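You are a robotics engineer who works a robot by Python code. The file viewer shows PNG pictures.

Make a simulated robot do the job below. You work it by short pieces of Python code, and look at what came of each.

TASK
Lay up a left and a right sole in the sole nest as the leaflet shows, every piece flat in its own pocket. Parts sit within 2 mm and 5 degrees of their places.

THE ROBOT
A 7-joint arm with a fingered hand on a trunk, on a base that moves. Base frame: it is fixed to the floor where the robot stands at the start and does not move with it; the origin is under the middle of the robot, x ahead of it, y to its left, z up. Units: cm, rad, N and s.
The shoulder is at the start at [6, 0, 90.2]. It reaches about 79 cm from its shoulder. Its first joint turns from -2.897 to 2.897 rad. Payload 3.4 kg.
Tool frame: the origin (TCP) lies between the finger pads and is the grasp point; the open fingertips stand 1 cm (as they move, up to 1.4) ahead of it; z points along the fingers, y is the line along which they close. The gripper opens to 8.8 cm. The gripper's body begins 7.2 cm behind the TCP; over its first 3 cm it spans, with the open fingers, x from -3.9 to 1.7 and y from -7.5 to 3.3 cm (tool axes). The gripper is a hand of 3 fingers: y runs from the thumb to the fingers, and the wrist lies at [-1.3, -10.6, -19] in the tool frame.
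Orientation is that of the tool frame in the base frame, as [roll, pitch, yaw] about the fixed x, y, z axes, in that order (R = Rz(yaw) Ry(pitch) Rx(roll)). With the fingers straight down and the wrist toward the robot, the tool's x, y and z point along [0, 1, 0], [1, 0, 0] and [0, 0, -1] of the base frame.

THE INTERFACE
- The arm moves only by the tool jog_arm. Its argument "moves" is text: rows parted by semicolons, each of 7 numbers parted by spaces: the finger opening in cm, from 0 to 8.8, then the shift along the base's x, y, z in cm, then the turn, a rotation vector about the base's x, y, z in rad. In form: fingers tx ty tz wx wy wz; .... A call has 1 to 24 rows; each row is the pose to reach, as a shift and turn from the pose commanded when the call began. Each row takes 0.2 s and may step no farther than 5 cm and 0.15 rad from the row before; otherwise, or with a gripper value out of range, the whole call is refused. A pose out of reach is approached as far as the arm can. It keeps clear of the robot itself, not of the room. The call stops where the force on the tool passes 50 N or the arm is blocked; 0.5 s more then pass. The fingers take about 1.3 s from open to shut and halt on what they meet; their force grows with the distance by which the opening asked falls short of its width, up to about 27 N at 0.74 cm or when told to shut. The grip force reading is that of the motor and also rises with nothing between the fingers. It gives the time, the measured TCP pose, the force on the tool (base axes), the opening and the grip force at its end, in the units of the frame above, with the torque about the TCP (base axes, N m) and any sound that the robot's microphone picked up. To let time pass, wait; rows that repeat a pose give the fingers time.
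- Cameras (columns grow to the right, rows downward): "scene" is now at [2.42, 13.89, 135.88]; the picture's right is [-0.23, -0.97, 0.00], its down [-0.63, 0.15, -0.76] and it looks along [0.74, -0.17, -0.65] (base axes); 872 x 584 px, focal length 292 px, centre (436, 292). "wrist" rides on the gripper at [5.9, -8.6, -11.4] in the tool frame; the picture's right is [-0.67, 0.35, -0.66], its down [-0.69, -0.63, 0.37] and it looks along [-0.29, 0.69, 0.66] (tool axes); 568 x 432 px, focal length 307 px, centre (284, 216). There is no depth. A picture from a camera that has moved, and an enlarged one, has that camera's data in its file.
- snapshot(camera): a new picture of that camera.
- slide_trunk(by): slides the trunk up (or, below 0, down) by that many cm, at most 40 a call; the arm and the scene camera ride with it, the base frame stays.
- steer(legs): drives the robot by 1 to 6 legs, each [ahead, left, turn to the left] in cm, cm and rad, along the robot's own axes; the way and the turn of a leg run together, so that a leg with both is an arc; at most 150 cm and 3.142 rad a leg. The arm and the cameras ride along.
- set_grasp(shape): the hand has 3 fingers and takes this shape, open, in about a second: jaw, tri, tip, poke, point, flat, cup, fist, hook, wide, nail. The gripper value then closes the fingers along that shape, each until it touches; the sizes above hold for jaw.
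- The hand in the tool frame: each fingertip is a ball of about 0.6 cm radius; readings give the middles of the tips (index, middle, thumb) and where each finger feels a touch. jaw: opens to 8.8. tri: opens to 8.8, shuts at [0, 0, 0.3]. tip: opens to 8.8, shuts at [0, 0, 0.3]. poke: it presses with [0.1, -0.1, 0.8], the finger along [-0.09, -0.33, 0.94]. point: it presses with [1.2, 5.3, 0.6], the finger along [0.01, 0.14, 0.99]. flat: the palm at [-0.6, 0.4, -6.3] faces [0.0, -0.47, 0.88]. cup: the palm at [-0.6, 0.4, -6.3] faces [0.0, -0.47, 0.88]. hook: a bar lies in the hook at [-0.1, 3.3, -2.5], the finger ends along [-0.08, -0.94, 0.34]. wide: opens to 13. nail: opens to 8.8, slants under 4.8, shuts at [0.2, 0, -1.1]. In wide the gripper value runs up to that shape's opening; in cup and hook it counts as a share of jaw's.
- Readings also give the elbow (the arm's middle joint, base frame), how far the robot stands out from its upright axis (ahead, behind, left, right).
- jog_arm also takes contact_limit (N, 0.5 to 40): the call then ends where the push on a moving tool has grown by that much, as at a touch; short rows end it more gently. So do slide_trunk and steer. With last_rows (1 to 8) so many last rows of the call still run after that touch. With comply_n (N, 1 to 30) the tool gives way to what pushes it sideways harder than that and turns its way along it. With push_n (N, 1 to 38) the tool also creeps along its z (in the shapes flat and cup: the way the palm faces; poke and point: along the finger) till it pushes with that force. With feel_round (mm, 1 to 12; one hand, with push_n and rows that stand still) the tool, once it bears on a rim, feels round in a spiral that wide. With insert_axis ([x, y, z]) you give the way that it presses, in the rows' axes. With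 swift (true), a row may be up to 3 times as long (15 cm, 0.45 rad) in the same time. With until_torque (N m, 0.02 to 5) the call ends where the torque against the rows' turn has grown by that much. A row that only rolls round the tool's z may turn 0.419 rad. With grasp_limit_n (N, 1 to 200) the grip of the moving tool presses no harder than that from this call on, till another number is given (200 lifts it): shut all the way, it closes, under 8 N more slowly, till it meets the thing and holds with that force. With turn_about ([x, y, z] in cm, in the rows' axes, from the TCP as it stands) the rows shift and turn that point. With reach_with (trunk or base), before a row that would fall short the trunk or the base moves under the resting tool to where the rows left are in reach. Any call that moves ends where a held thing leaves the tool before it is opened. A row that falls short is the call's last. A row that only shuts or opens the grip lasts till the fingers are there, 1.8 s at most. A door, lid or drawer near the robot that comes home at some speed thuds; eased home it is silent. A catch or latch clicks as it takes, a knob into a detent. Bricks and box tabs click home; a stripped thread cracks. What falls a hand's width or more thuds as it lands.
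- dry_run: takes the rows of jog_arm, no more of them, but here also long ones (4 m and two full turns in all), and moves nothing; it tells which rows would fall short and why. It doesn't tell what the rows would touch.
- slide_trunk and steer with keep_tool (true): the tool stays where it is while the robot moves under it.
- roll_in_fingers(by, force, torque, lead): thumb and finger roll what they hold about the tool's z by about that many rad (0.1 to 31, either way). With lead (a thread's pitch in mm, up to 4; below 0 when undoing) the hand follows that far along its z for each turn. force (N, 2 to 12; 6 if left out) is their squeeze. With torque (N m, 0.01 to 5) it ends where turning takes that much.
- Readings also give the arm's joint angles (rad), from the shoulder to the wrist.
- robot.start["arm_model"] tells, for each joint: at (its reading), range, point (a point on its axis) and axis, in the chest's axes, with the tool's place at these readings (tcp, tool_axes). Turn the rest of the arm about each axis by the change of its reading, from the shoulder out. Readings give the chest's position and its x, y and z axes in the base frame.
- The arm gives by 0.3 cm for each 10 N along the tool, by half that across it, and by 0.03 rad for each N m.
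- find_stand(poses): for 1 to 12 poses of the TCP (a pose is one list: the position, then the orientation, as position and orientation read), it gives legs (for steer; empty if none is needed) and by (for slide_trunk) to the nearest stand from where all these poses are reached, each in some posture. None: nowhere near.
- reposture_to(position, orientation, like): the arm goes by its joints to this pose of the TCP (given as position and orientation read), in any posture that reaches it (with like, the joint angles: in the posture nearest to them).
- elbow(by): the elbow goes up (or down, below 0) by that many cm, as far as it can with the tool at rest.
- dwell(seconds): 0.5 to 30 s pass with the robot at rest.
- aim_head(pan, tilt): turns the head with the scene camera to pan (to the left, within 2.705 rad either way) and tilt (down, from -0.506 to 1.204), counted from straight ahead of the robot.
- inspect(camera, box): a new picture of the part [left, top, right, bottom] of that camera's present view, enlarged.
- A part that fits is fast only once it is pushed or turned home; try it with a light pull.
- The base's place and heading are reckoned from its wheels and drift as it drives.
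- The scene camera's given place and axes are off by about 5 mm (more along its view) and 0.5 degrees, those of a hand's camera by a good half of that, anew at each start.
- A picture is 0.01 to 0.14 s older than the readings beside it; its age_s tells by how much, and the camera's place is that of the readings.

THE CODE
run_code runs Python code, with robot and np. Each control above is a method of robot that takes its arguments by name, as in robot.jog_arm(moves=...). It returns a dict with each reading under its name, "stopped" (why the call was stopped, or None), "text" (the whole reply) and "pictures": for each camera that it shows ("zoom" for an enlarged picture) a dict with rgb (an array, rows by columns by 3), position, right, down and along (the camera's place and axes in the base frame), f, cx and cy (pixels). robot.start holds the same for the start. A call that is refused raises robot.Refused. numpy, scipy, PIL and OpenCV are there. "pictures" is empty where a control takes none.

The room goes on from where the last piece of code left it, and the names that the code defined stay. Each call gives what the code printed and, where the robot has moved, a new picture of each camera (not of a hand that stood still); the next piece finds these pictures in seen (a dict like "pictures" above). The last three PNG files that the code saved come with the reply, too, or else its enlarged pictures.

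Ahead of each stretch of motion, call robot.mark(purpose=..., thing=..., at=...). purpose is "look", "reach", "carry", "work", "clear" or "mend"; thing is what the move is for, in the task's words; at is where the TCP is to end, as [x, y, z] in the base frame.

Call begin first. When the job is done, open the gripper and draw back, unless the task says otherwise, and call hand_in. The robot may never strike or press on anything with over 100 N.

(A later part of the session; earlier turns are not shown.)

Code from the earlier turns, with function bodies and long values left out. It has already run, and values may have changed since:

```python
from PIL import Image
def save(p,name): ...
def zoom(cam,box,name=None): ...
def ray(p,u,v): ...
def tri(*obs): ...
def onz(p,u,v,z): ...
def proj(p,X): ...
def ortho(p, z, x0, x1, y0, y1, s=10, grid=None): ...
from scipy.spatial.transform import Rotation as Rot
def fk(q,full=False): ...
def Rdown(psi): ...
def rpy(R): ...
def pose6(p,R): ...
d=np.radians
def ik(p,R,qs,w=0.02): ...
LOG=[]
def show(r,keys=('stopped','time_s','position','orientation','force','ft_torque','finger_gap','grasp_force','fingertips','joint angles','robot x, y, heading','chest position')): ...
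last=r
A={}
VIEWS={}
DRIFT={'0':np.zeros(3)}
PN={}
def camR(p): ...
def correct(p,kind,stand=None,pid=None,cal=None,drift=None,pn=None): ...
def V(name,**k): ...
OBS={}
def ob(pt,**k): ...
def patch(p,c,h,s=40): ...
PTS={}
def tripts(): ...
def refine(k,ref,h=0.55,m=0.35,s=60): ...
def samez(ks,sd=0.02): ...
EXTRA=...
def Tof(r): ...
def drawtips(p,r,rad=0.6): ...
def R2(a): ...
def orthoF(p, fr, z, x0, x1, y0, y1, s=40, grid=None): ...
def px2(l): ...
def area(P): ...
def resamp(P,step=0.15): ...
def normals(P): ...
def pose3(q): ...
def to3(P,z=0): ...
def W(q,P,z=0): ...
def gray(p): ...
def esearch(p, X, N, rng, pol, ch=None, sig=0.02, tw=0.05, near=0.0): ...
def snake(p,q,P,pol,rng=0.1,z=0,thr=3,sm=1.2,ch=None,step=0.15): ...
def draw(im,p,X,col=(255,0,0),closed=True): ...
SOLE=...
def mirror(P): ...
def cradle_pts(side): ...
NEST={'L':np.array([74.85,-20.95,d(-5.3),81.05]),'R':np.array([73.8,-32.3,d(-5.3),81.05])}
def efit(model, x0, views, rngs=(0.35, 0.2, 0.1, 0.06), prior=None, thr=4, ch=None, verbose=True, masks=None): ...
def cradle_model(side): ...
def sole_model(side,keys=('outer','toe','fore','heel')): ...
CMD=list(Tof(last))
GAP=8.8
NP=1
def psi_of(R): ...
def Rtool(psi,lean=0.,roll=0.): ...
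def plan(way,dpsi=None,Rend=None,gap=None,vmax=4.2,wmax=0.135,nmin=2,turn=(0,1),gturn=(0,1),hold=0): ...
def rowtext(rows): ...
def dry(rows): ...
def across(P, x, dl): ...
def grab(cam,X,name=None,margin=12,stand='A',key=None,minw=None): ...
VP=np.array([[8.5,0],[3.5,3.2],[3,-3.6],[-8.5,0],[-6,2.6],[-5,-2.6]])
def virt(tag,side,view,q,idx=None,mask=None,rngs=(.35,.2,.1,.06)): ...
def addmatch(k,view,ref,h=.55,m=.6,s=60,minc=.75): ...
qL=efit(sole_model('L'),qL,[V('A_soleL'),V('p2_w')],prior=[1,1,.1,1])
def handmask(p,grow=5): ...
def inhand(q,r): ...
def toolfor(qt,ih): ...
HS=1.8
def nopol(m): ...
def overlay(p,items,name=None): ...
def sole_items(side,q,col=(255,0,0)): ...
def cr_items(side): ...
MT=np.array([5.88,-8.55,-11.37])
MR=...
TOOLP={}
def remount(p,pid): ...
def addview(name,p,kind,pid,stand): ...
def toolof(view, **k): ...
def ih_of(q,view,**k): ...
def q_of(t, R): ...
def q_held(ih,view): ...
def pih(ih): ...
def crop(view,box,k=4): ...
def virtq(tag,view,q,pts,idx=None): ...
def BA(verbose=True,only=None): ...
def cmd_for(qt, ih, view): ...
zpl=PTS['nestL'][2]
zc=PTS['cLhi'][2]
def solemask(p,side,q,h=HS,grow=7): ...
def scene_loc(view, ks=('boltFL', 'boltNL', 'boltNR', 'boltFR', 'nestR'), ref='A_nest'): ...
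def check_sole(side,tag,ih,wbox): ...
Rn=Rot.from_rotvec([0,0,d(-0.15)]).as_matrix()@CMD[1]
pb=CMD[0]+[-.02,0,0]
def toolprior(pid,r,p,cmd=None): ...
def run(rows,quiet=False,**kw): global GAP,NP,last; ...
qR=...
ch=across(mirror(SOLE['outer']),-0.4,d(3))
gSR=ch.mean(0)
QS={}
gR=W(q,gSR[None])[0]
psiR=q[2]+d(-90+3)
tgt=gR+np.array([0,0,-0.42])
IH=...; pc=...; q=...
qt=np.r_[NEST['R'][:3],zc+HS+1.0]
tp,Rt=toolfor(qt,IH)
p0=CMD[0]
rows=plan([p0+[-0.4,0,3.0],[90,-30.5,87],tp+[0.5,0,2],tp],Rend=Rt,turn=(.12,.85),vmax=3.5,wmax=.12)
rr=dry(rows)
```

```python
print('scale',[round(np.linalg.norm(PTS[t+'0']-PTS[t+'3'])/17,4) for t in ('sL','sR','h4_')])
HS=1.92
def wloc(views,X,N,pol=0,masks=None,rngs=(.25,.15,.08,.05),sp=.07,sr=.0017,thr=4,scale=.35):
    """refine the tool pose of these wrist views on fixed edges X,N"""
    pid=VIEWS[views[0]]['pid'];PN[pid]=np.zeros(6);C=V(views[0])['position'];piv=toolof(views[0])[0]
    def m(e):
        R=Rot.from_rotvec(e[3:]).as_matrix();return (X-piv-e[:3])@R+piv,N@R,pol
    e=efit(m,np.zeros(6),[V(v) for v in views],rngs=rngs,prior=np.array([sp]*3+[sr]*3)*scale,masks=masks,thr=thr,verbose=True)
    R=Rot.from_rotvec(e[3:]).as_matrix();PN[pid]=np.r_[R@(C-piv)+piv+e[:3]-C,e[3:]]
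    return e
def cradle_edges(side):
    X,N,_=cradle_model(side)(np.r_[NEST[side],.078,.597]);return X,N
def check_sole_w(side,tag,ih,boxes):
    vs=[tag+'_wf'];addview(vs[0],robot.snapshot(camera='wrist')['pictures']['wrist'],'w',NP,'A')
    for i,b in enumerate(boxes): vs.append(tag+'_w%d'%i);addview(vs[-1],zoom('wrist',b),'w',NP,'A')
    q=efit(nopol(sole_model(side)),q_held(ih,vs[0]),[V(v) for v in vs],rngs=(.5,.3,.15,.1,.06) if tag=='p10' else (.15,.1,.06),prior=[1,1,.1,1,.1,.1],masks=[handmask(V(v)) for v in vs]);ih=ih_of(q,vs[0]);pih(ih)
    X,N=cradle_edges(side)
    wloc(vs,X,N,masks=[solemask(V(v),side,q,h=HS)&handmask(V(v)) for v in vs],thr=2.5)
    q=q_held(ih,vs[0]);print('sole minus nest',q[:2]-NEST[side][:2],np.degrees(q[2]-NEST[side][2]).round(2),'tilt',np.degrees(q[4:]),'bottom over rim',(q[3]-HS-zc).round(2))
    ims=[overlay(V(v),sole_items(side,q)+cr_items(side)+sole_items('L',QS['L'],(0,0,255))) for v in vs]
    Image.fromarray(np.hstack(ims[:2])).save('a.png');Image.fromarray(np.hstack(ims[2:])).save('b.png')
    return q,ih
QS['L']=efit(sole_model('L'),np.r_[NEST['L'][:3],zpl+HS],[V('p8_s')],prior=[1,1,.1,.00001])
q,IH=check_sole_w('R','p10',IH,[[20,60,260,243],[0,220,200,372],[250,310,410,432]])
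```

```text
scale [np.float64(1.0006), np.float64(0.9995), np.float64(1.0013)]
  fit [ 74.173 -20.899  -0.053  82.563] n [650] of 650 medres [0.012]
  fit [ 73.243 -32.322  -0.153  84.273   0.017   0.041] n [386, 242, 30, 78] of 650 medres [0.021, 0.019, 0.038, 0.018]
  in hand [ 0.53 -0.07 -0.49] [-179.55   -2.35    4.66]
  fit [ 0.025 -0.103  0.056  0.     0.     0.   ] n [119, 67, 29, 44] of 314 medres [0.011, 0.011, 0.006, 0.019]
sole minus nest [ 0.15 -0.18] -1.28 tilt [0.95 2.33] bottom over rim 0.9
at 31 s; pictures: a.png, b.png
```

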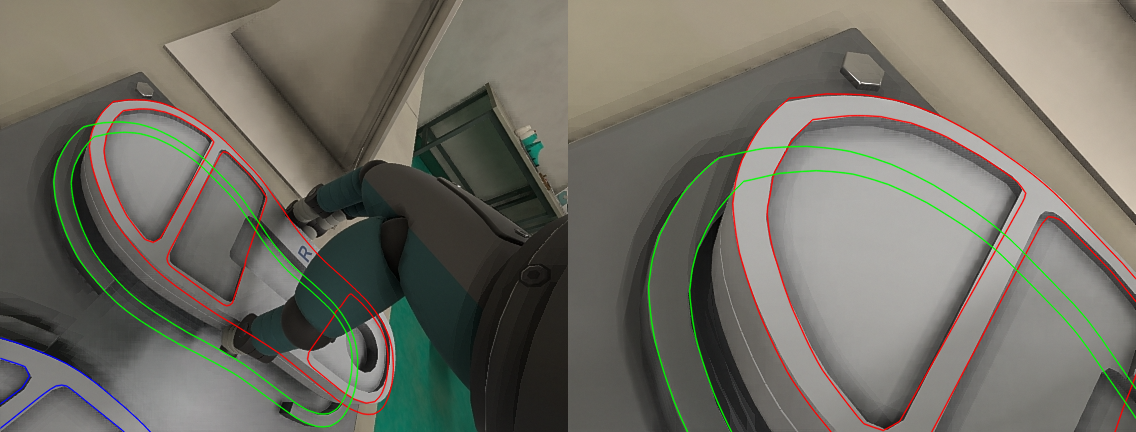

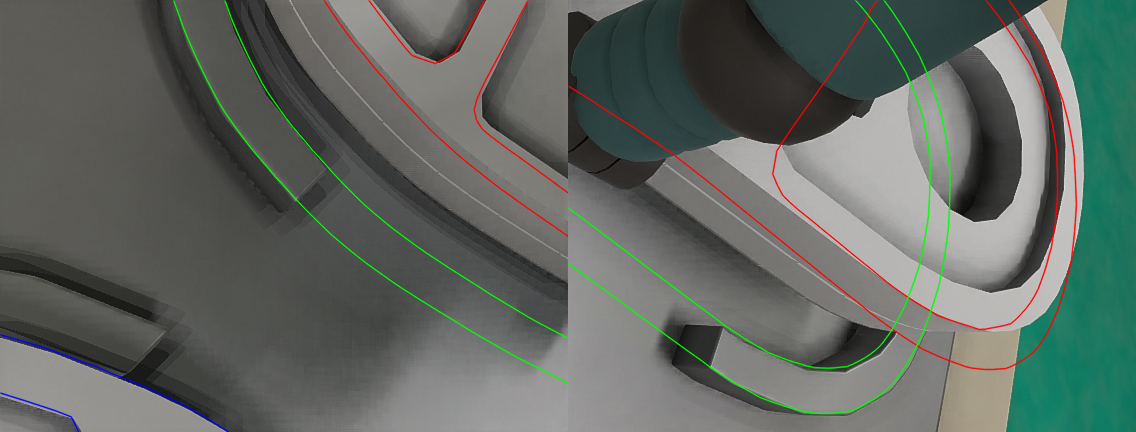

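```python
vs=['p10_wf','p10_w0','p10_w1','p10_w2']
q=efit(sole_model('R'),q+[0,-.2,.02,.15,0,.02],[V(v) for v in vs],rngs=(.6,.5,.4,.3,.15,.1,.06),prior=[1,1,.1,1,.1,.1],masks=[handmask(V(v)) for v in vs]);IH=ih_of(q,vs[0]);pih(IH)
X,N=cradle_edges('R');wloc(vs,X,N,masks=[solemask(V(v),'R',q,h=HS)&handmask(V(v)) for v in vs],thr=2.5)
q=q_held(IH,vs[0]);print('sole minus nest',q[:2]-NEST['R'][:2],np.degrees(q[2]-NEST['R'][2]).round(2),'tilt',np.degrees(q[4:]),'bottom over rim',(q[3]-HS-zc).round(2))
ims=[overlay(V(v),sole_items('R',q)+cr_items('R')+sole_items('L',QS['L'],(0,0,255))) for v in vs]
Image.fromarray(np.hstack(ims[:2])).save('a.png');Image.fromarray(np.hstack(ims[2:])).save('b.png')
print(toolof(vs[0])[0]-CMD[0])
```

```text
fit [ 73.294 -32.716  -0.125  84.289   0.006   0.057] n [492, 276, 63, 115] of 650 medres [0.003, 0.002, 0.002, 0.002]
  in hand [ 0.57  0.22 -0.45] [179.79  -3.21   3.03]
  fit [ 0.03  -0.111  0.035  0.     0.    -0.   ] n [133, 67, 29, 55] of 314 medres [0.012, 0.01, 0.007, 0.02]
sole minus nest [ 0.18 -0.48] 0.36 tilt [0.34 3.28] bottom over rim 0.83
[ 0.05 -0.08  0.02]
at 31 s; pictures: a.png, b.png
```

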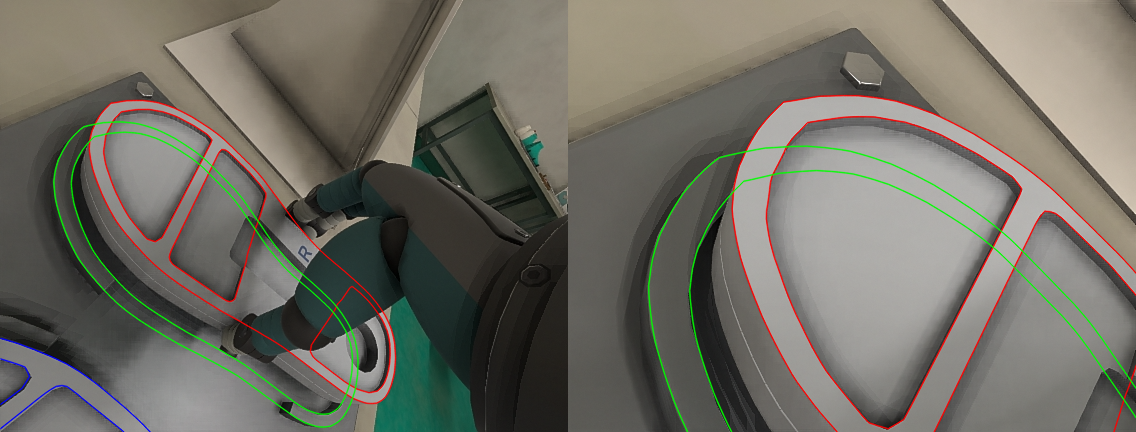

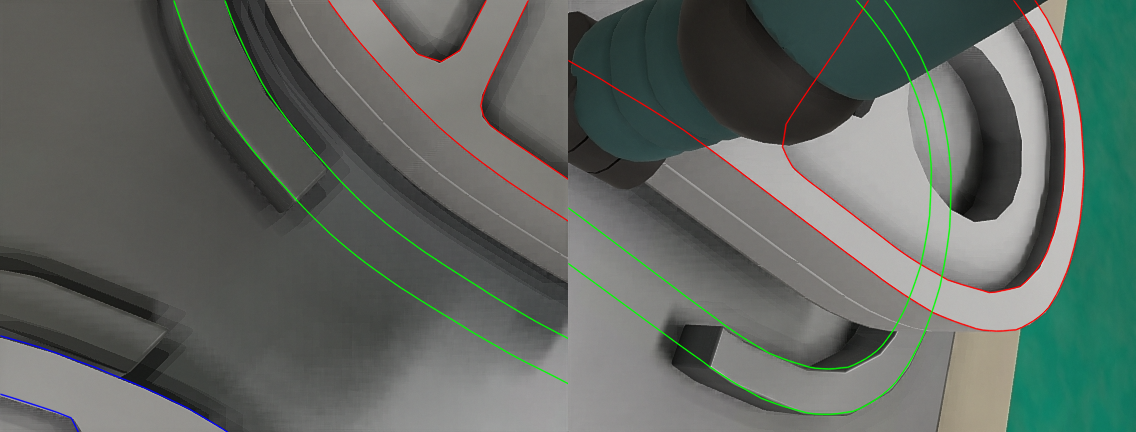

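```python
tn,Rn=cmd_for(np.r_[NEST['R'][:3],zc+HS+0.2],IH,'p10_wf');print(tn-CMD[0])
r=run(plan([tn],Rend=Rn,nmin=3))
q,IH=check_sole_w('R','p11',IH,[[20,60,260,243],[0,220,200,372],[250,310,410,432]])
```

```text
[-0.16  0.48 -0.67]
stopped=None; time_s=31.9; position=[72.62, -31.81, 83.03]; orientation=[3.141, -0.055, -0.078]; force=[-0.4, 0.8, -0.4]; ft_torque=[0.01, 0.02, 0.0]; finger_gap=6.47; grasp_force=21.9; fingertips=[[0.54, 3.85, 0.49], [-0.91, 3.52, 0.33], [0.04, -3.65, 0.33]]; joint angles=[-1.955, 0.318, -2.15, 2.325, -0.473, 0.916, 1.747]; robot x, y, heading=[38.43, -18.48, 0.005]; chest position=[38.38, -18.58, 90.1]
   meas-cmd [ 0.08  0.09 -0.1 ] [-2.12  3.89  1.52] elbow [45.01, -11.77, 115.37] touch [[0.64, 3.39, -0.32], [-0.79, 3.28, 0.36], [0.0, -3.31, 0.22]]
  fit [ 73.137 -32.14   -0.131  83.579  -0.001   0.002] n [543, 277, 64, 151] of 650 medres [0.003, 0.002, 0.002, 0.002]
  in hand [ 0.58  0.22 -0.45] [179.79  -3.3    3.05]
  fit [-0.069 -0.125  0.043  0.     0.     0.   ] n [99, 70, 23, 43] of 314 medres [0.01, 0.009, 0.006, 0.013]
sole minus nest [-0.05 -0.02] -0.02 tilt [-0.07  0.12] bottom over rim 0.19
at 32 s; pictures: scene, wrist, a.png, b.png
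```

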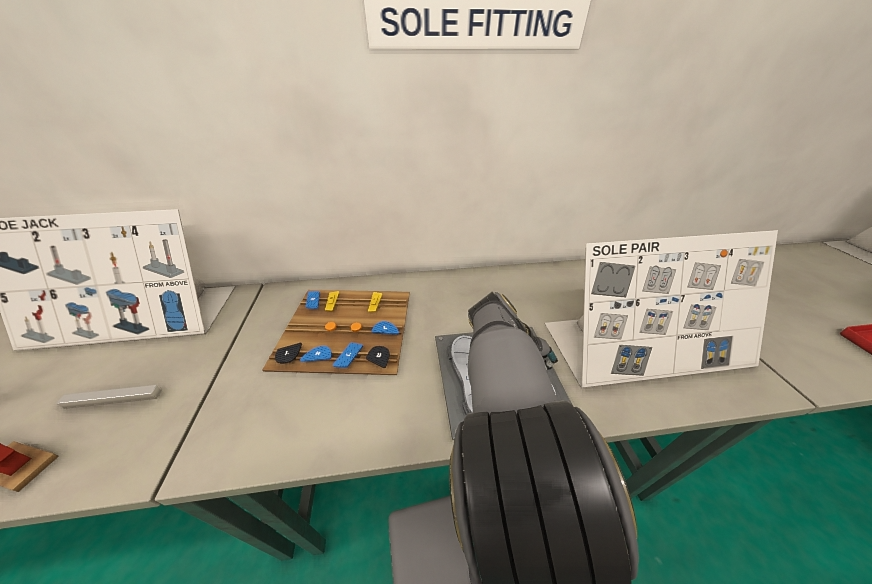

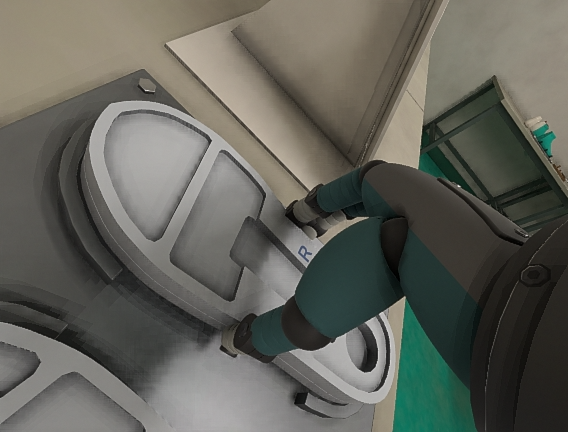

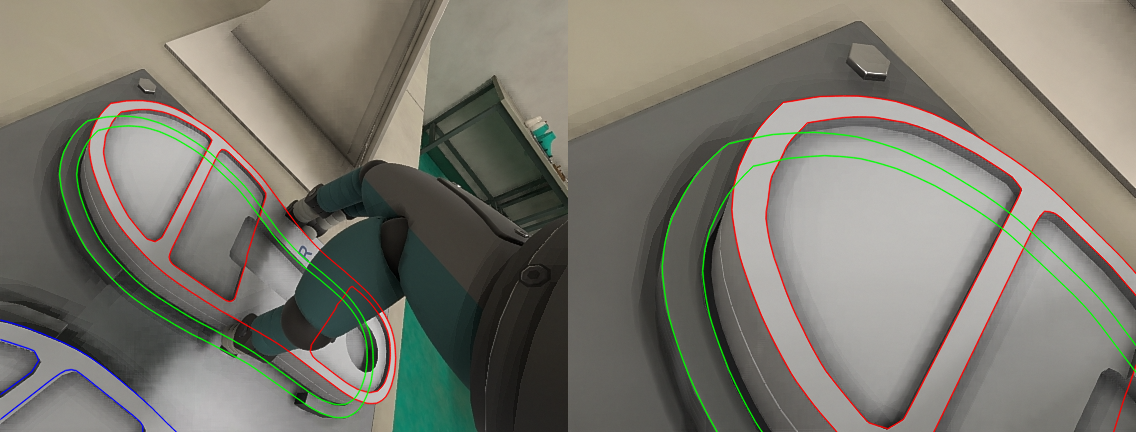

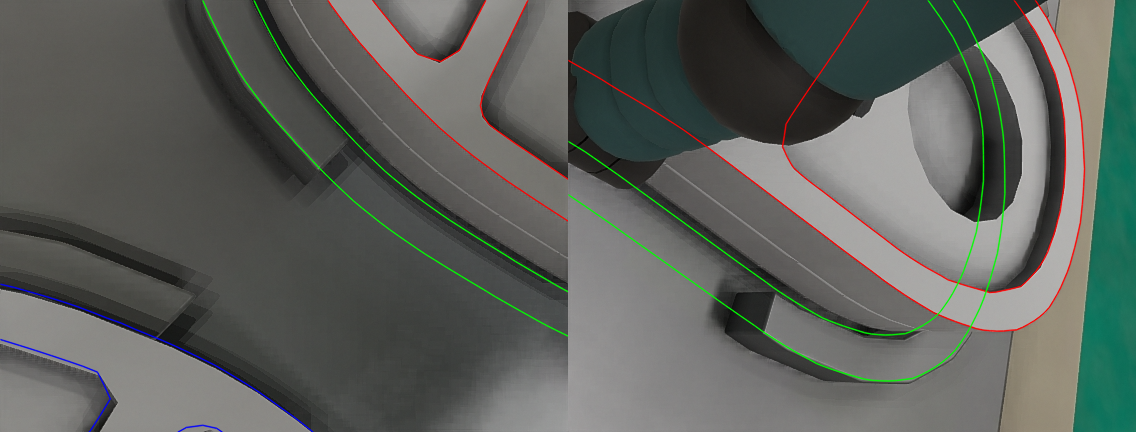

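```python
z5=CMD[0][2];pb=CMD[0]+[.035,.015,0];Rn=CMD[1].copy()
rows=[(0.,pb+[0,0,-dz],Rn) for dz in (.15,.4,.65,.85,1.0,1.15,1.3,1.4)]
r=run(rows,contact_limit=4)
print(r['position'][2]-z5)
q,IH2=check_sole_w('R','p12',IH,[[20,60,260,243],[0,220,200,372],[250,310,410,432]])
```

```text
STOPPED stopped in row 7: the force on the tool changed by as much as was asked; the commanded pose now lies on the row's line, as far along as the tool got
stopped=stopped in row 7: the force on the tool changed by as much as was asked; the commanded pose now lies on the row's line, as far along as the tool got; time_s=33.9; position=[72.62, -31.86, 82.23]; orientation=[3.14, -0.055, -0.077]; force=[-1.4, -0.6, 1.6]; ft_torque=[-0.01, -0.03, 0.04]; finger_gap=6.34; grasp_force=21.8; fingertips=[[0.54, 3.85, 0.49], [-0.92, 3.48, 0.4], [0.04, -3.65, 0.33]]; joint angles=[-1.922, 0.297, -2.105, 2.339, -0.499, 0.895, 1.789]; robot x, y, heading=[38.43, -18.48, 0.005]; chest position=[38.25, -18.64, 90.22]
touch [[0.64, 3.39, -0.27], [-0.91, 3.14, 0.4], [-0.06, -3.35, 0.14]]
-0.9031067044429903
  fit [ 73.205 -32.225  -0.135  82.699  -0.002   0.001] n [548, 280, 62, 150] of 650 medres [0.003, 0.002, 0.002, 0.002]
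  in hand [ 0.61  0.26 -0.48] [179.83  -3.24   3.32]
  fit [-0.027 -0.028 -0.033 -0.    -0.    -0.001] n [69, 41, 9, 32] of 314 medres [0.01, 0.008, 0.006, 0.015]
sole minus nest [ 0.06 -0.01] -0.33 tilt [-0.11  0.03] bottom over rim -0.77
at 34 s; pictures: scene, wrist, a.png, b.png
```

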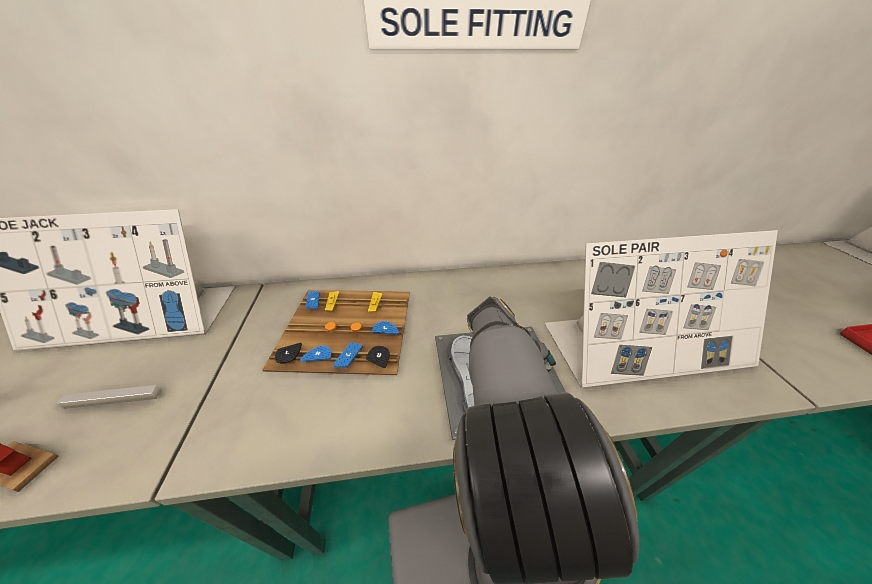

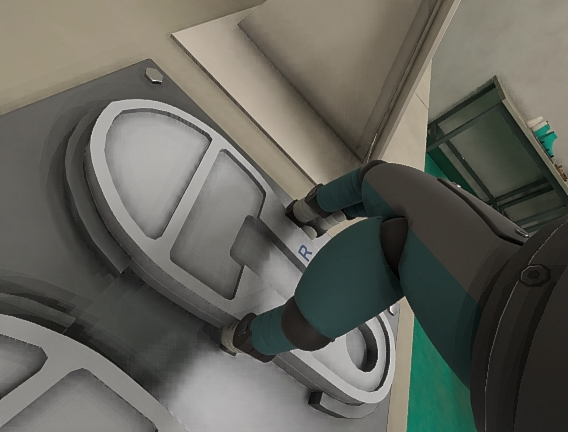

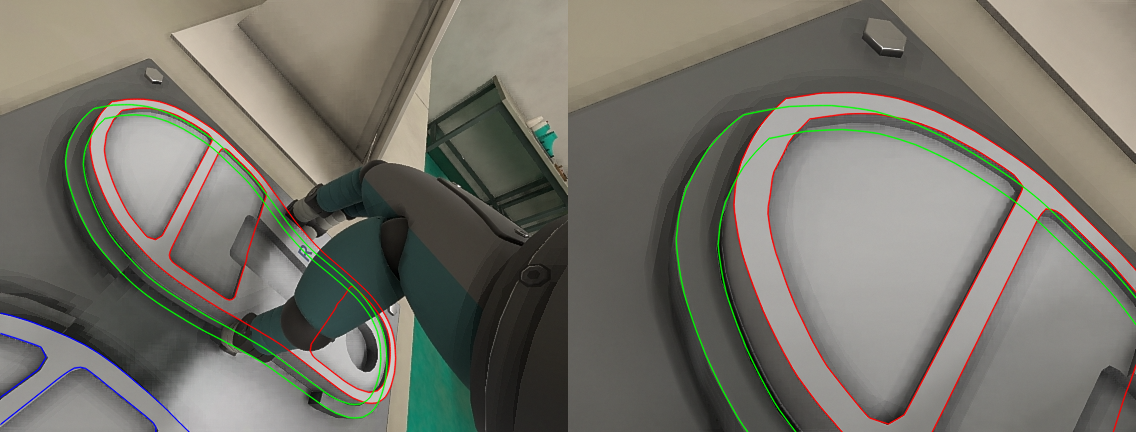

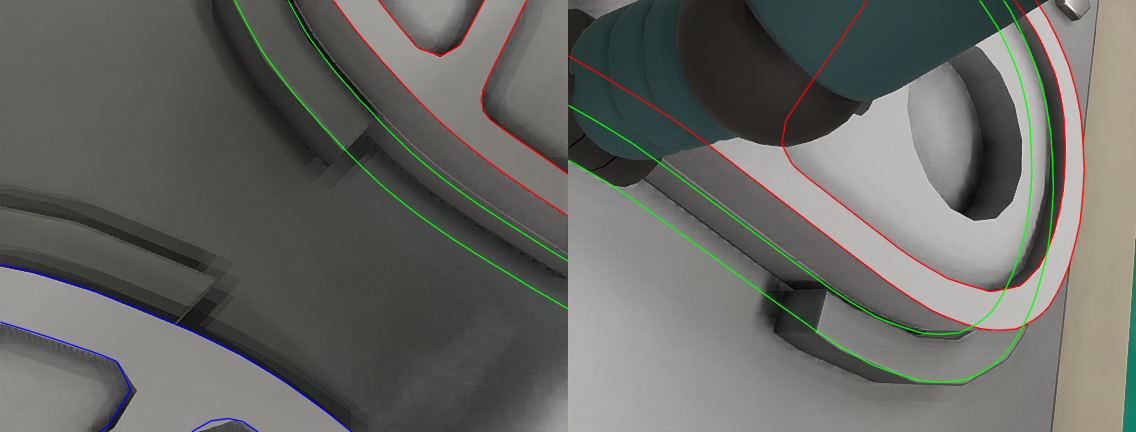

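```python
QS['R']=q[:4].copy()
robot.mark(purpose='clear',thing='right sole',at=[float(CMD[0][0]),float(CMD[0][1]),89.])
p0=CMD[0].copy()
rows=[(8.3,p0.copy(),CMD[1].copy())]
r=run(rows,quiet=True)
rows=plan([p0+[0.3,0,3],p0+[3,2,8]],Rend=Rtool(d(-75)),turn=(.35,1),vmax=3)
rr=dry(rows)
if 'every row' in rr['text']: r=run(rows)
addview('p13_leg',zoom('scene',[200,470,370,584],'a.png'),'s',NP,'A')
addview('p13_wf',robot.snapshot(camera='wrist')['pictures']['wrist'],'w',NP,'A')
```

```text
DRY every row is in reach
fingertips at the last pose, as now bent (base frame): [[77.4, -34.4, 89.8], [76.0, -34.7, 89.7], [74.4, -25.3, 89.9]]
stopped=None; time_s=36.8; position=[75.6, -29.74, 90.16]; orientation=[3.141, -0.001, 0.266]; force=[-0.3, 0.2, -0.1]; ft_torque=[-0.01, 0.02, 0.03]; finger_gap=8.06; grasp_force=0.1; fingertips=[[0.45, 4.7, 0.3], [-0.91, 4.7, 0.51], [0.0, -4.82, 0.16]]; joint angles=[-2.053, 0.419, -2.29, 2.162, -0.305, 0.96, 1.216]; robot x, y, heading=[38.43, -18.48, 0.005]; chest position=[38.26, -18.63, 90.26]
   meas-cmd [ 0.02  0.14 -0.07] [-0.31 -1.12  4.2 ] elbow [42.65, -9.71, 115.13] touch None
at 37 s; pictures: scene, wrist, a.png
```

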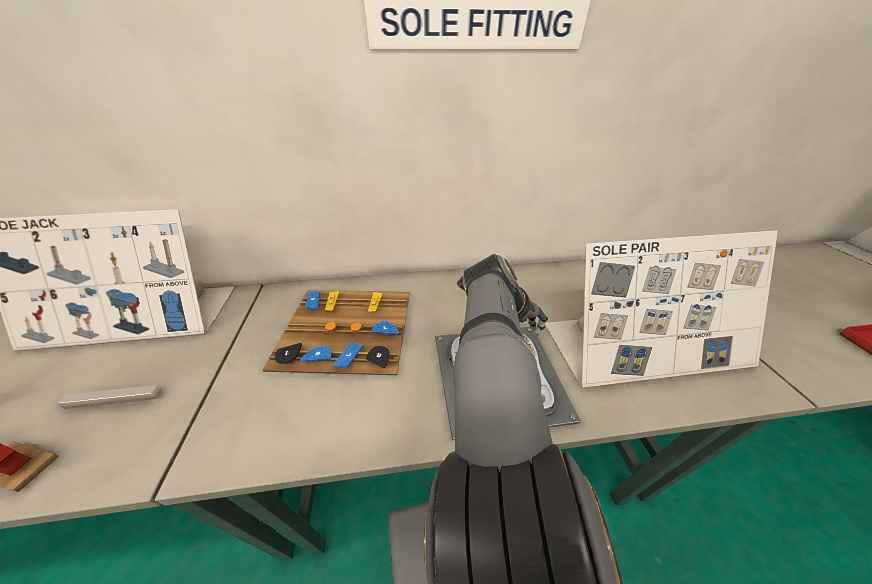

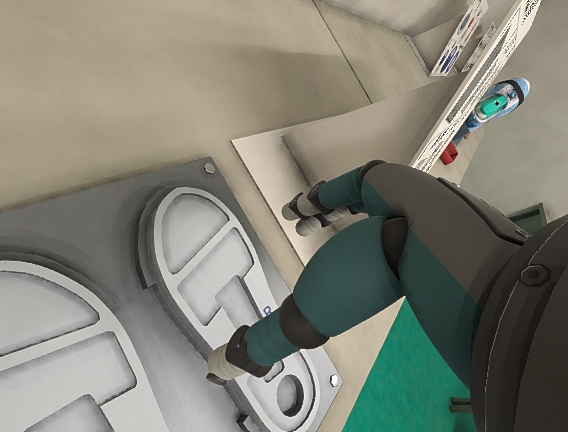

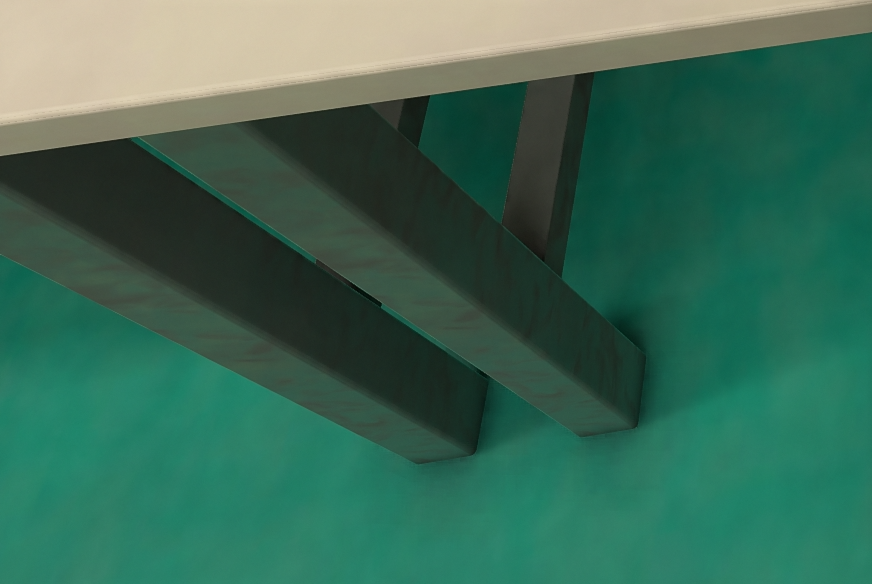

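```python
pl=V('p13_leg');print('leg foot',[onz(pl,*uv,0) for uv in [(637,428),(580,436),(646,352)]])
print('edge',[onz(pl,*uv,79.9) for uv in [(0,124),(872,3)]])
sc=correct(A['p2_sc'],'s');print('edge2',[onz(sc,*uv,79.9) for uv in [(157,503),(600,439),(812,409)]])
BLf=onz(sc,583,386,80.0);BRf=onz(sc,762,366,80.0);u=(BLf-BRf)/np.linalg.norm(BLf-BRf);o,dv=ray(sc,587,243);print('leaflet BL',BLf,'BR',BRf,'TL',o+dv*((BLf-o)@u)/(dv@u))
# soles in the nest from the last wrist view
pc=V('p13_wf')
for sd in 'LR': efit(sole_model(sd),np.r_[QS[sd][:3],82.66,0,0],[pc],prior=[1,1,.1,1,.01,.01],masks=[handmask(pc)])
im=orthoF(V('A_board'),(0,0,0),81.66,79,112,-9,24,s=32,grid=5);Image.fromarray(im).save('a.png')
a=orthoF(V('p2_w'),(0,0,0),0,0,1,0,1)
qq=efit(sole_model('L'),np.r_[qL[:3]+[-.5,.15,0],81.83,0,0],[V('p2_w')],rngs=(.5,.3,.15,.08),prior=[1,1,.1,1,.01,.01],masks=[handmask(V('p2_w'))])
qa=efit(sole_model('L'),qq[:4],[V('A_soleL')],prior=[1,1,.1,.0001])
a=np.hstack([orthoF(V('A_soleL'),qa[:3],qa[3]-.3,-10.5,3.5,-3.6,3.6,s=70,grid=1),orthoF(V('p2_w'),qq[:3],qq[3]-.3,-10.5,3.5,-3.6,3.6,s=70,grid=1)]);Image.fromarray(a).save('b.png')
```

```text
leg foot [array([67.3 , 28.83,  0.  ]), array([67.73, 32.58,  0.  ]), array([71.33, 28.47,  0.  ])]
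edge [array([63.35, 29.13, 79.9 ]), array([60.74,  2.07, 79.9 ])]
edge2 [array([63.49, 35.32, 79.9 ]), array([ 56.62, -39.67,  79.9 ]), array([ 52.35, -84.94,  79.9 ])]
leaflet BL [ 67.06 -43.1   80.  ] BR [ 62.62 -85.83  80.  ] TL [ 82.34 -44.69 105.95]
  fit [ 74.09  -20.736  -0.054  82.661  -0.007  -0.001] n [204] of 650 medres [0.003]
  fit [ 73.105 -32.035  -0.134  82.668  -0.003  -0.002] n [557] of 650 medres [0.005]
  fit [69.704  0.877 -1.578 81.831 -0.001 -0.002] n [519] of 650 medres [0.003]
  fit [69.707  0.876 -1.578 81.831] n [650] of 650 medres [0.003]
at 37 s; pictures: a.png, b.png
```

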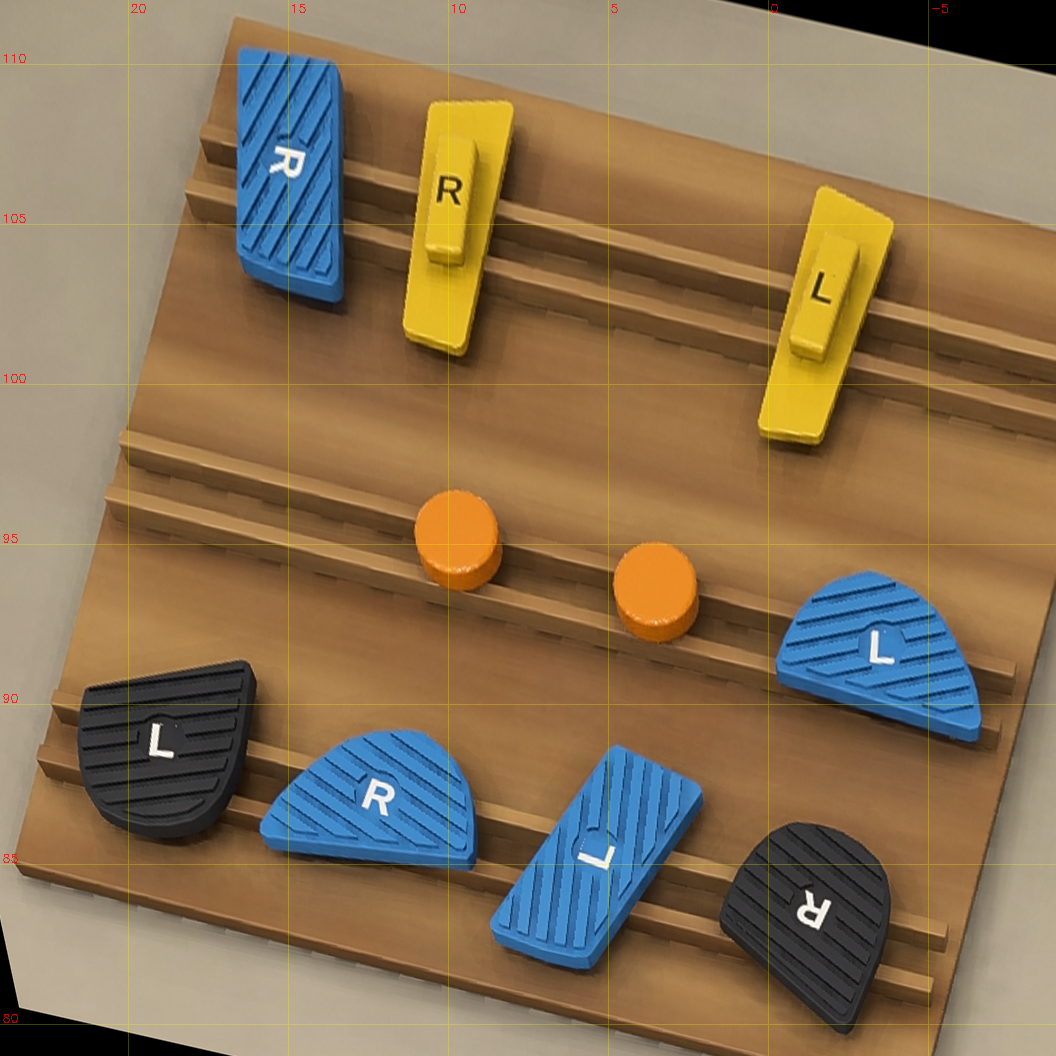

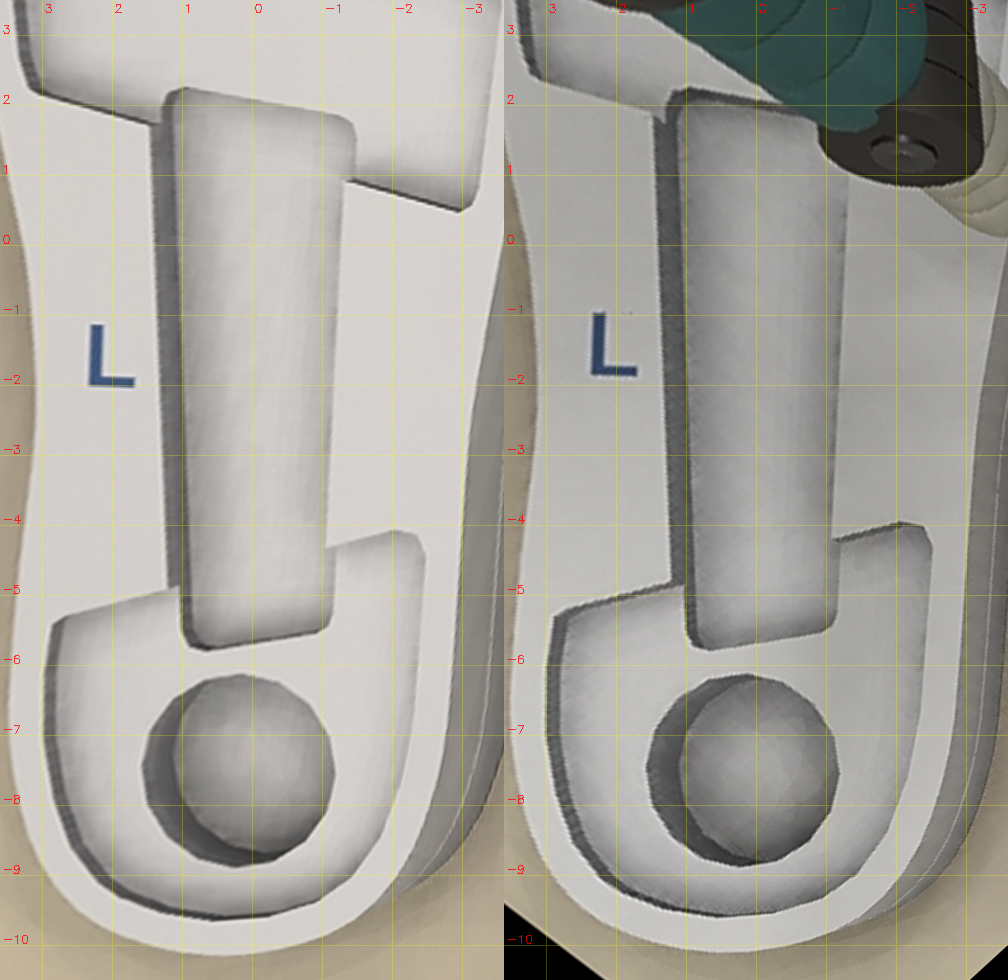

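```python
th=0.43;x0,y0,h0=last['robot x, y, heading']
D=R2(-h0)@(np.array([44.7,6.0])-[x0,y0]);leg=R2(-th/2)@D*(th/2)/np.sin(th/2);print(leg)
robot.mark(purpose='reach',thing='heel plug',at=[93.7,3.5,82.])
r=robot.steer(legs=[[float(leg[0]),float(leg[1]),th]]);print(r['text']);LOG.append(r);prev=last;last=r;NP+=1
```

```text
[11.55 22.7 ]
time_s: 38.8
position: [82.8, 10.58, 90.13]
orientation: [3.14, 0.001, 0.692]
force: [-0.2, -0.1, 0.1]
ft_torque: [0.01, -0.01, -0.02]
finger_gap: 8.06
grasp_force: 0.2
shape: jaw
fingertips: [[0.45, 4.7, 0.3], [-0.91, 4.7, 0.51], [0.0, -4.82, 0.16]]
joint angles: [-2.051, 0.419, -2.286, 2.162, -0.305, 0.96, 1.22]
elbow: [44.42, 15.25, 114.78]
trunk travel left (down, up): [-37.5, 21.5]
robot x, y, heading: [44.13, 5.45, 0.43]
stands out: [42.0, 26.0, 27.3, 27.6]
chest position: [44.18, 5.37, 90.05]
chest axes: [[0.9085, 0.4179, 0.0006], [-0.4179, 0.9085, -0.0007], [-0.0009, 0.0004, 1.0]]
head pan, tilt: [-0.227, 0.71]
at 39 s; pictures: scene, wrist
```

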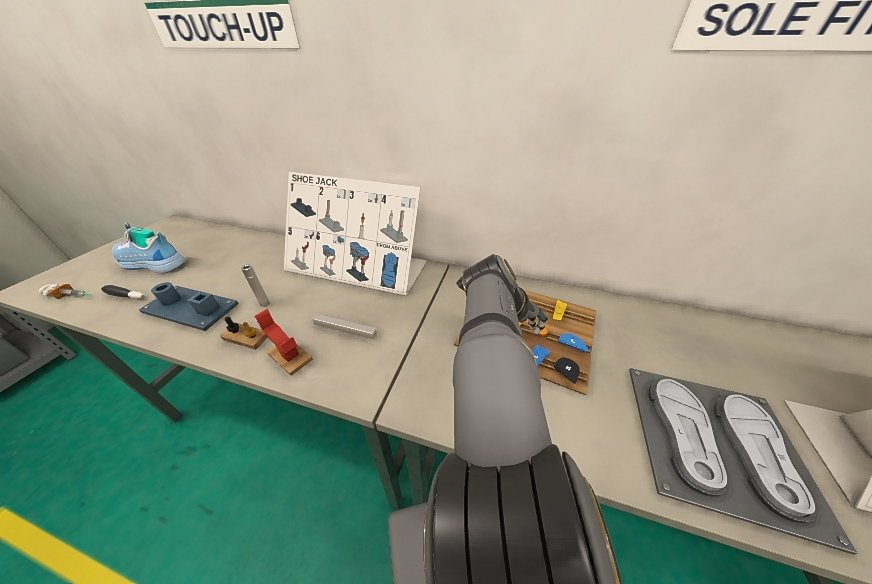

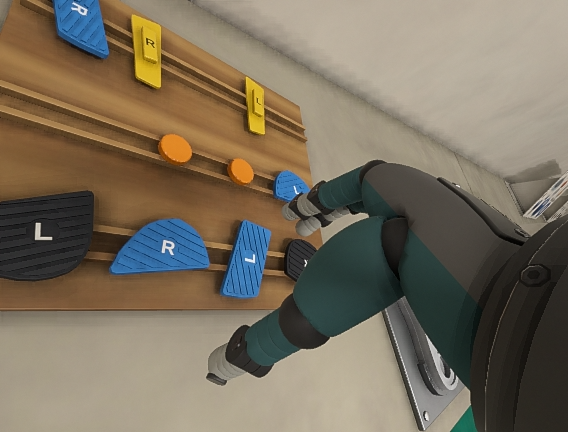

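```python
b0=np.array([38.427,-18.48,0.005]);b1=np.array(last['robot x, y, heading'])
Rz=Rot.from_rotvec([0,0,b1[2]-b0[2]]).as_matrix();CMD[0]=Rz@(CMD[0]-[b0[0],b0[1],0])+[b1[0],b1[1],0];CMD[1]=Rz@CMD[1]
t,R=Tof(last);print('meas-cmd',t-CMD[0],Rot.from_matrix(R@CMD[1].T).as_rotvec()*1000)
ST='B'
def shot(name,cam,box=None):
    p=robot.snapshot(camera=cam)['pictures'][cam] if box is None else zoom(cam,box)
    addview(name,p,cam[0],NP,ST);return p
shot('B_nest','scene',[590,362,872,551]);shot('B_sL','scene',[600,368,795,499]);shot('B_sR','scene',[665,388,872,527]);shot('B_brd','scene',[490,290,650,397])
shot('B_wf','wrist');shot('B_w1','wrist',[0,170,220,337]);shot('B_w2','wrist',[120,160,330,320]);shot('B_w3','wrist',[30,0,200,129]);shot('B_w4','wrist',[150,70,330,207]);shot('B_w5','wrist',[370,300,544,432])
save(VIEWS['B_nest']['p'],'a.png');Image.fromarray(np.hstack([VIEWS[v]['p']['rgb'] for v in ('B_w1','B_w2')])).save('b.png');Image.fromarray(np.hstack([VIEWS[v]['p']['rgb'] for v in ('B_w3','B_w4')])).save('c.png')
for k,v in [('heelL','B_w1'),('toeR','B_w2'),('foreL','B_w2'),('foreR','B_w3'),('shankR','B_w3'),('shankL','B_w4'),('toeL','B_w4'),('shankL','B_brd'),('toeL','B_brd'),('heelR','B_brd'),('foreL','B_brd')]: addmatch(k,v,'A_board',m=1.5,minc=.8)
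for k in ['boltFL','boltNL','boltNR','boltFR']: addmatch(k,'B_nest','A_nest',m=1.5,minc=.5)
```

```text
meas-cmd [ 0.12  0.2  -0.1 ] [-1.87 -0.24  5.2 ]
heelL B_w1 0.99 [-0.23 -0.66  0.  ]
toeR B_w2 0.98 [-0.27 -0.68  0.  ]
foreL B_w2 0.98 [-0.3  -0.68  0.  ]
foreR B_w3 1.0 [ 1.37 -0.08  0.  ]
shankR B_w3 0.97 [-0.22 -0.75 -0.  ]
shankL B_w4 0.98 [-0.27 -0.77 -0.  ]
toeL B_w4 no 0.75
shankL B_brd 0.98 [-0.24 -0.57 -0.  ]
toeL B_brd 0.99 [-0.25 -0.53  0.  ]
heelR B_brd 0.99 [-0.24 -0.51  0.  ]
foreL B_brd 0.96 [-0.22 -0.51  0.  ]
boltFL B_nest 0.89 [-0.29 -0.5   0.  ]
boltNL B_nest 0.91 [-0.31 -0.44  0.  ]
boltNR B_nest 0.95 [-0.39 -0.45  0.  ]
boltFR B_nest 0.93 [-0.36 -0.53  0.  ]
at 39 s; pictures: a.png, b.png, c.png
```

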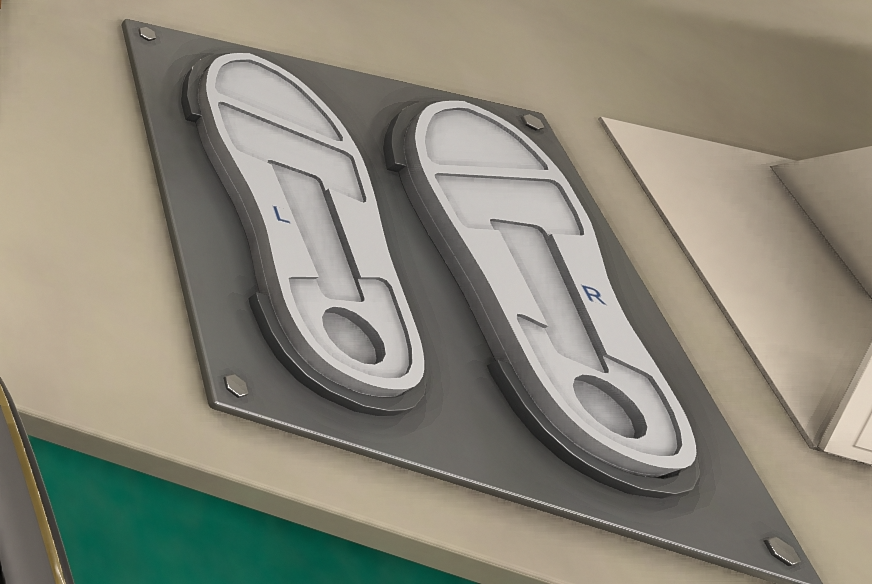

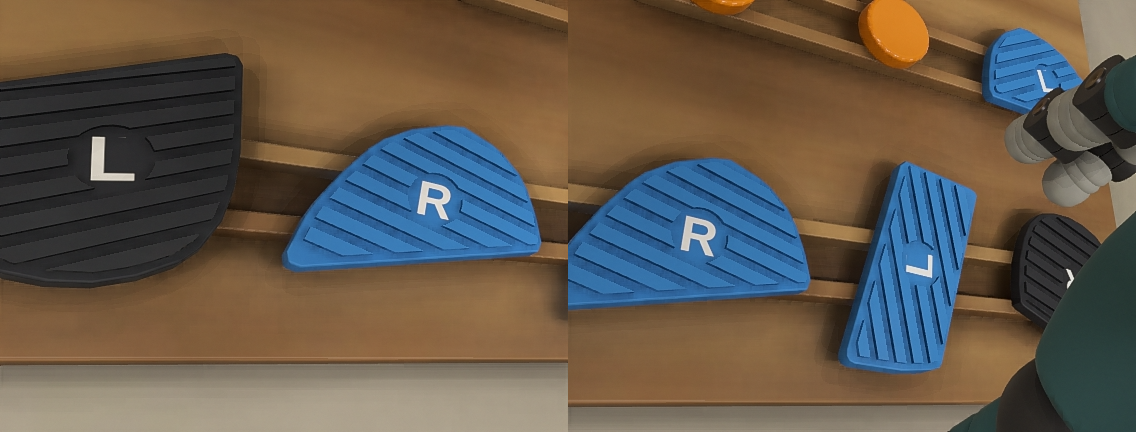

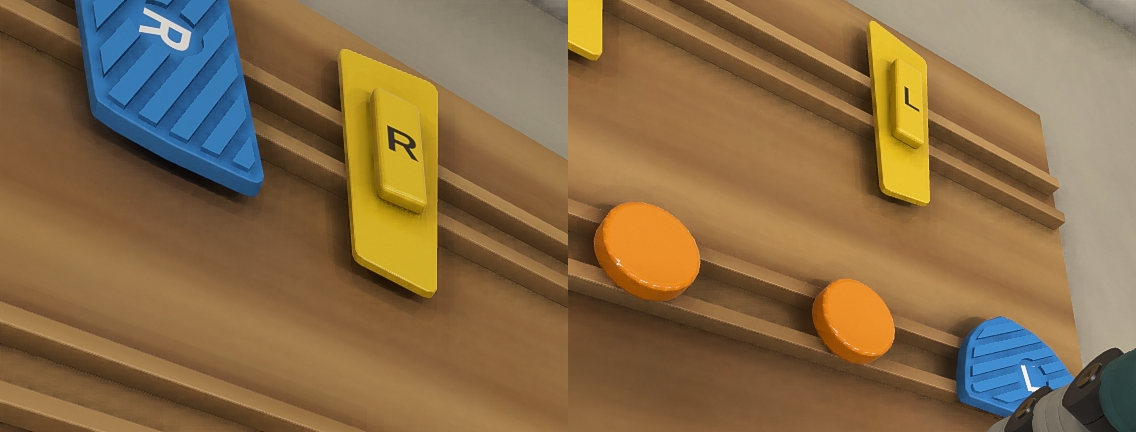

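```python
OBS['foreR'].pop('B_w3')
ob('boltFL',B_nest=(147.5,33));ob('boltNL',B_nest=(236,384));ob('boltNR',B_nest=(782.5,549));ob('boltFR',B_nest=(535,120))
zt=82.66
for sd,v,vB in (('L','p8_s','B_sL'),('R',None,'B_sR')):
    S=[1,1] if sd=='L' else [1,-1]
    q0_=np.r_[QS[sd][:3],zt,0,0]
    if v: virtq('n'+sd,v,efit(sole_model(sd),q0_,[V(v)],prior=[1,1,.1,.3,.005,.005]),VP*S)
    pc=V('p13_wf');virtq('n'+sd,'p13_wf',efit(sole_model(sd),q0_,[pc],prior=[1,1,.1,.3,.005,.005],masks=[handmask(pc)]),VP*S,[0,2] if sd=='L' else [0,1,2,3])
    virtq('n'+sd,vB,efit(sole_model(sd),q0_+[-.3,-.5,0,0,0,0],[V(vB)],prior=[1,1,.1,.3,.005,.005]),VP*S)
EXTRA.append(samez([k for k in OBS if k[:2] in('nL','nR') and len(OBS[k])>=2],.03))
DRIFT['A']=np.array([-.27,-.55,0]);DRIFT['0']=DRIFT['0']+DRIFT['A']
for k in PTS: PTS[k]=PTS[k]+[-.27,-.55,0]
for k in list(PN):
    if k not in {VIEWS[n]['pid'] for kk in OBS for n in OBS[kk]}: pass
BA(only=['soleL','toeR','heelL','shankL','plug1','plug2','boltNL','cLhi','nestL','nL0','nR0'])
```

```text
fit [ 74.05  -20.837  -0.054  82.764  -0.001   0.004] n [650] of 650 medres [0.004]
  fit [ 74.089 -20.738  -0.054  82.671  -0.002  -0.001] n [204] of 650 medres [0.004]
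  fit [ 73.761 -21.293  -0.058  82.728  -0.002   0.002] n [650] of 650 medres [0.003]
  fit [ 73.105 -32.035  -0.134  82.669  -0.003  -0.002] n [557] of 650 medres [0.005]
  fit [ 72.736 -32.589  -0.139  82.736  -0.003   0.002] n [650] of 650 medres [0.003]
cost 33.4 n 234
s [ 0.16  0.61 -0.16] [7.32 1.85 0.49] sd [0.1  0.21 0.2 ] [1.18 1.55 1.38]
w [ 0.    0.02 -0.63] [0.86 3.61 2.19] sd [0.18 0.11 0.18] [1.63 1.34 1.51]
{'0': array([-0.71,  0.  , -0.39]), 'A': array([-0.3 , -0.52, -4.39])}
s0 [0.02 0.01 0.01] [-0.28 -0.11  0.37] | s1 [ 0.02 -0.   -0.03] [-0.1  -0.23 -0.04] | s15 [-0.01 -0.03  0.02] [ 0.46 -0.03 -0.48] | s2 [0. 0. 0.] [-0.04 -0.03  0.04] | s3 [-0.   -0.01 -0.01] [-0.25  0.13 -0.03] | s4 [-0.01  0.01  0.01] [0.02 0.11 0.06] | s8 [-0.01  0.01 -0.01] [0.19 0.19 0.04] | w0 [-0.04 -0.03 -0.  ] [-0.77 -0.06 -0.25] | w1 [ 0.03  0.06 -0.02] [ 0.1  -0.47 -0.26] | w14 [-0.02 -0.05  0.02] [-0.67  0.35  0.  ] | w15 [ 0.03  0.07 -0.03] [ 0.91 -0.28  0.24] | w2 [-0.03  0.01  0.03] [0.38 0.42 0.35] | w3 [-0.   -0.02  0.03] [-0.14 -0.26 -0.67] | w4 [0.02 0.01 0.01] [0.16 0.11 0.62] | w8 [-0.   -0.02 -0.02] [ 0.03  0.14 -0.28] | 
soleL [71.33  1.97 81.86] [0.08 0.08 0.27]
toeR [86.88 11.69 81.7 ] [0.08 0.08 0.28]
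heelL [88.61 18.49 81.69] [0.08 0.08 0.28]
shankL [102.43  -2.29  81.96] [0.1  0.09 0.28]
plug1 [93.45  2.95 81.7 ] [0.12 0.09 0.28]
plug2 [95.08  9.15 81.7 ] [0.12 0.09 0.28]
boltNL [ 63.16 -14.69  80.88] [0.09 0.1  0.27]
cLhi [ 67.33 -24.12  81.54] [0.1  0.1  0.28]
nestL [ 73.7  -21.2   80.67] [0.11 0.11 0.28]
nL0 [ 82.19 -21.78  82.72] [0.13 0.12 0.29]
nR0 [ 81.1  -33.76  82.72] [0.14 0.15 0.29]
big {'z2': {'plug2': [-0.0, 1.6]}}
at 39 s; pictures: none, as the robot has not moved
```

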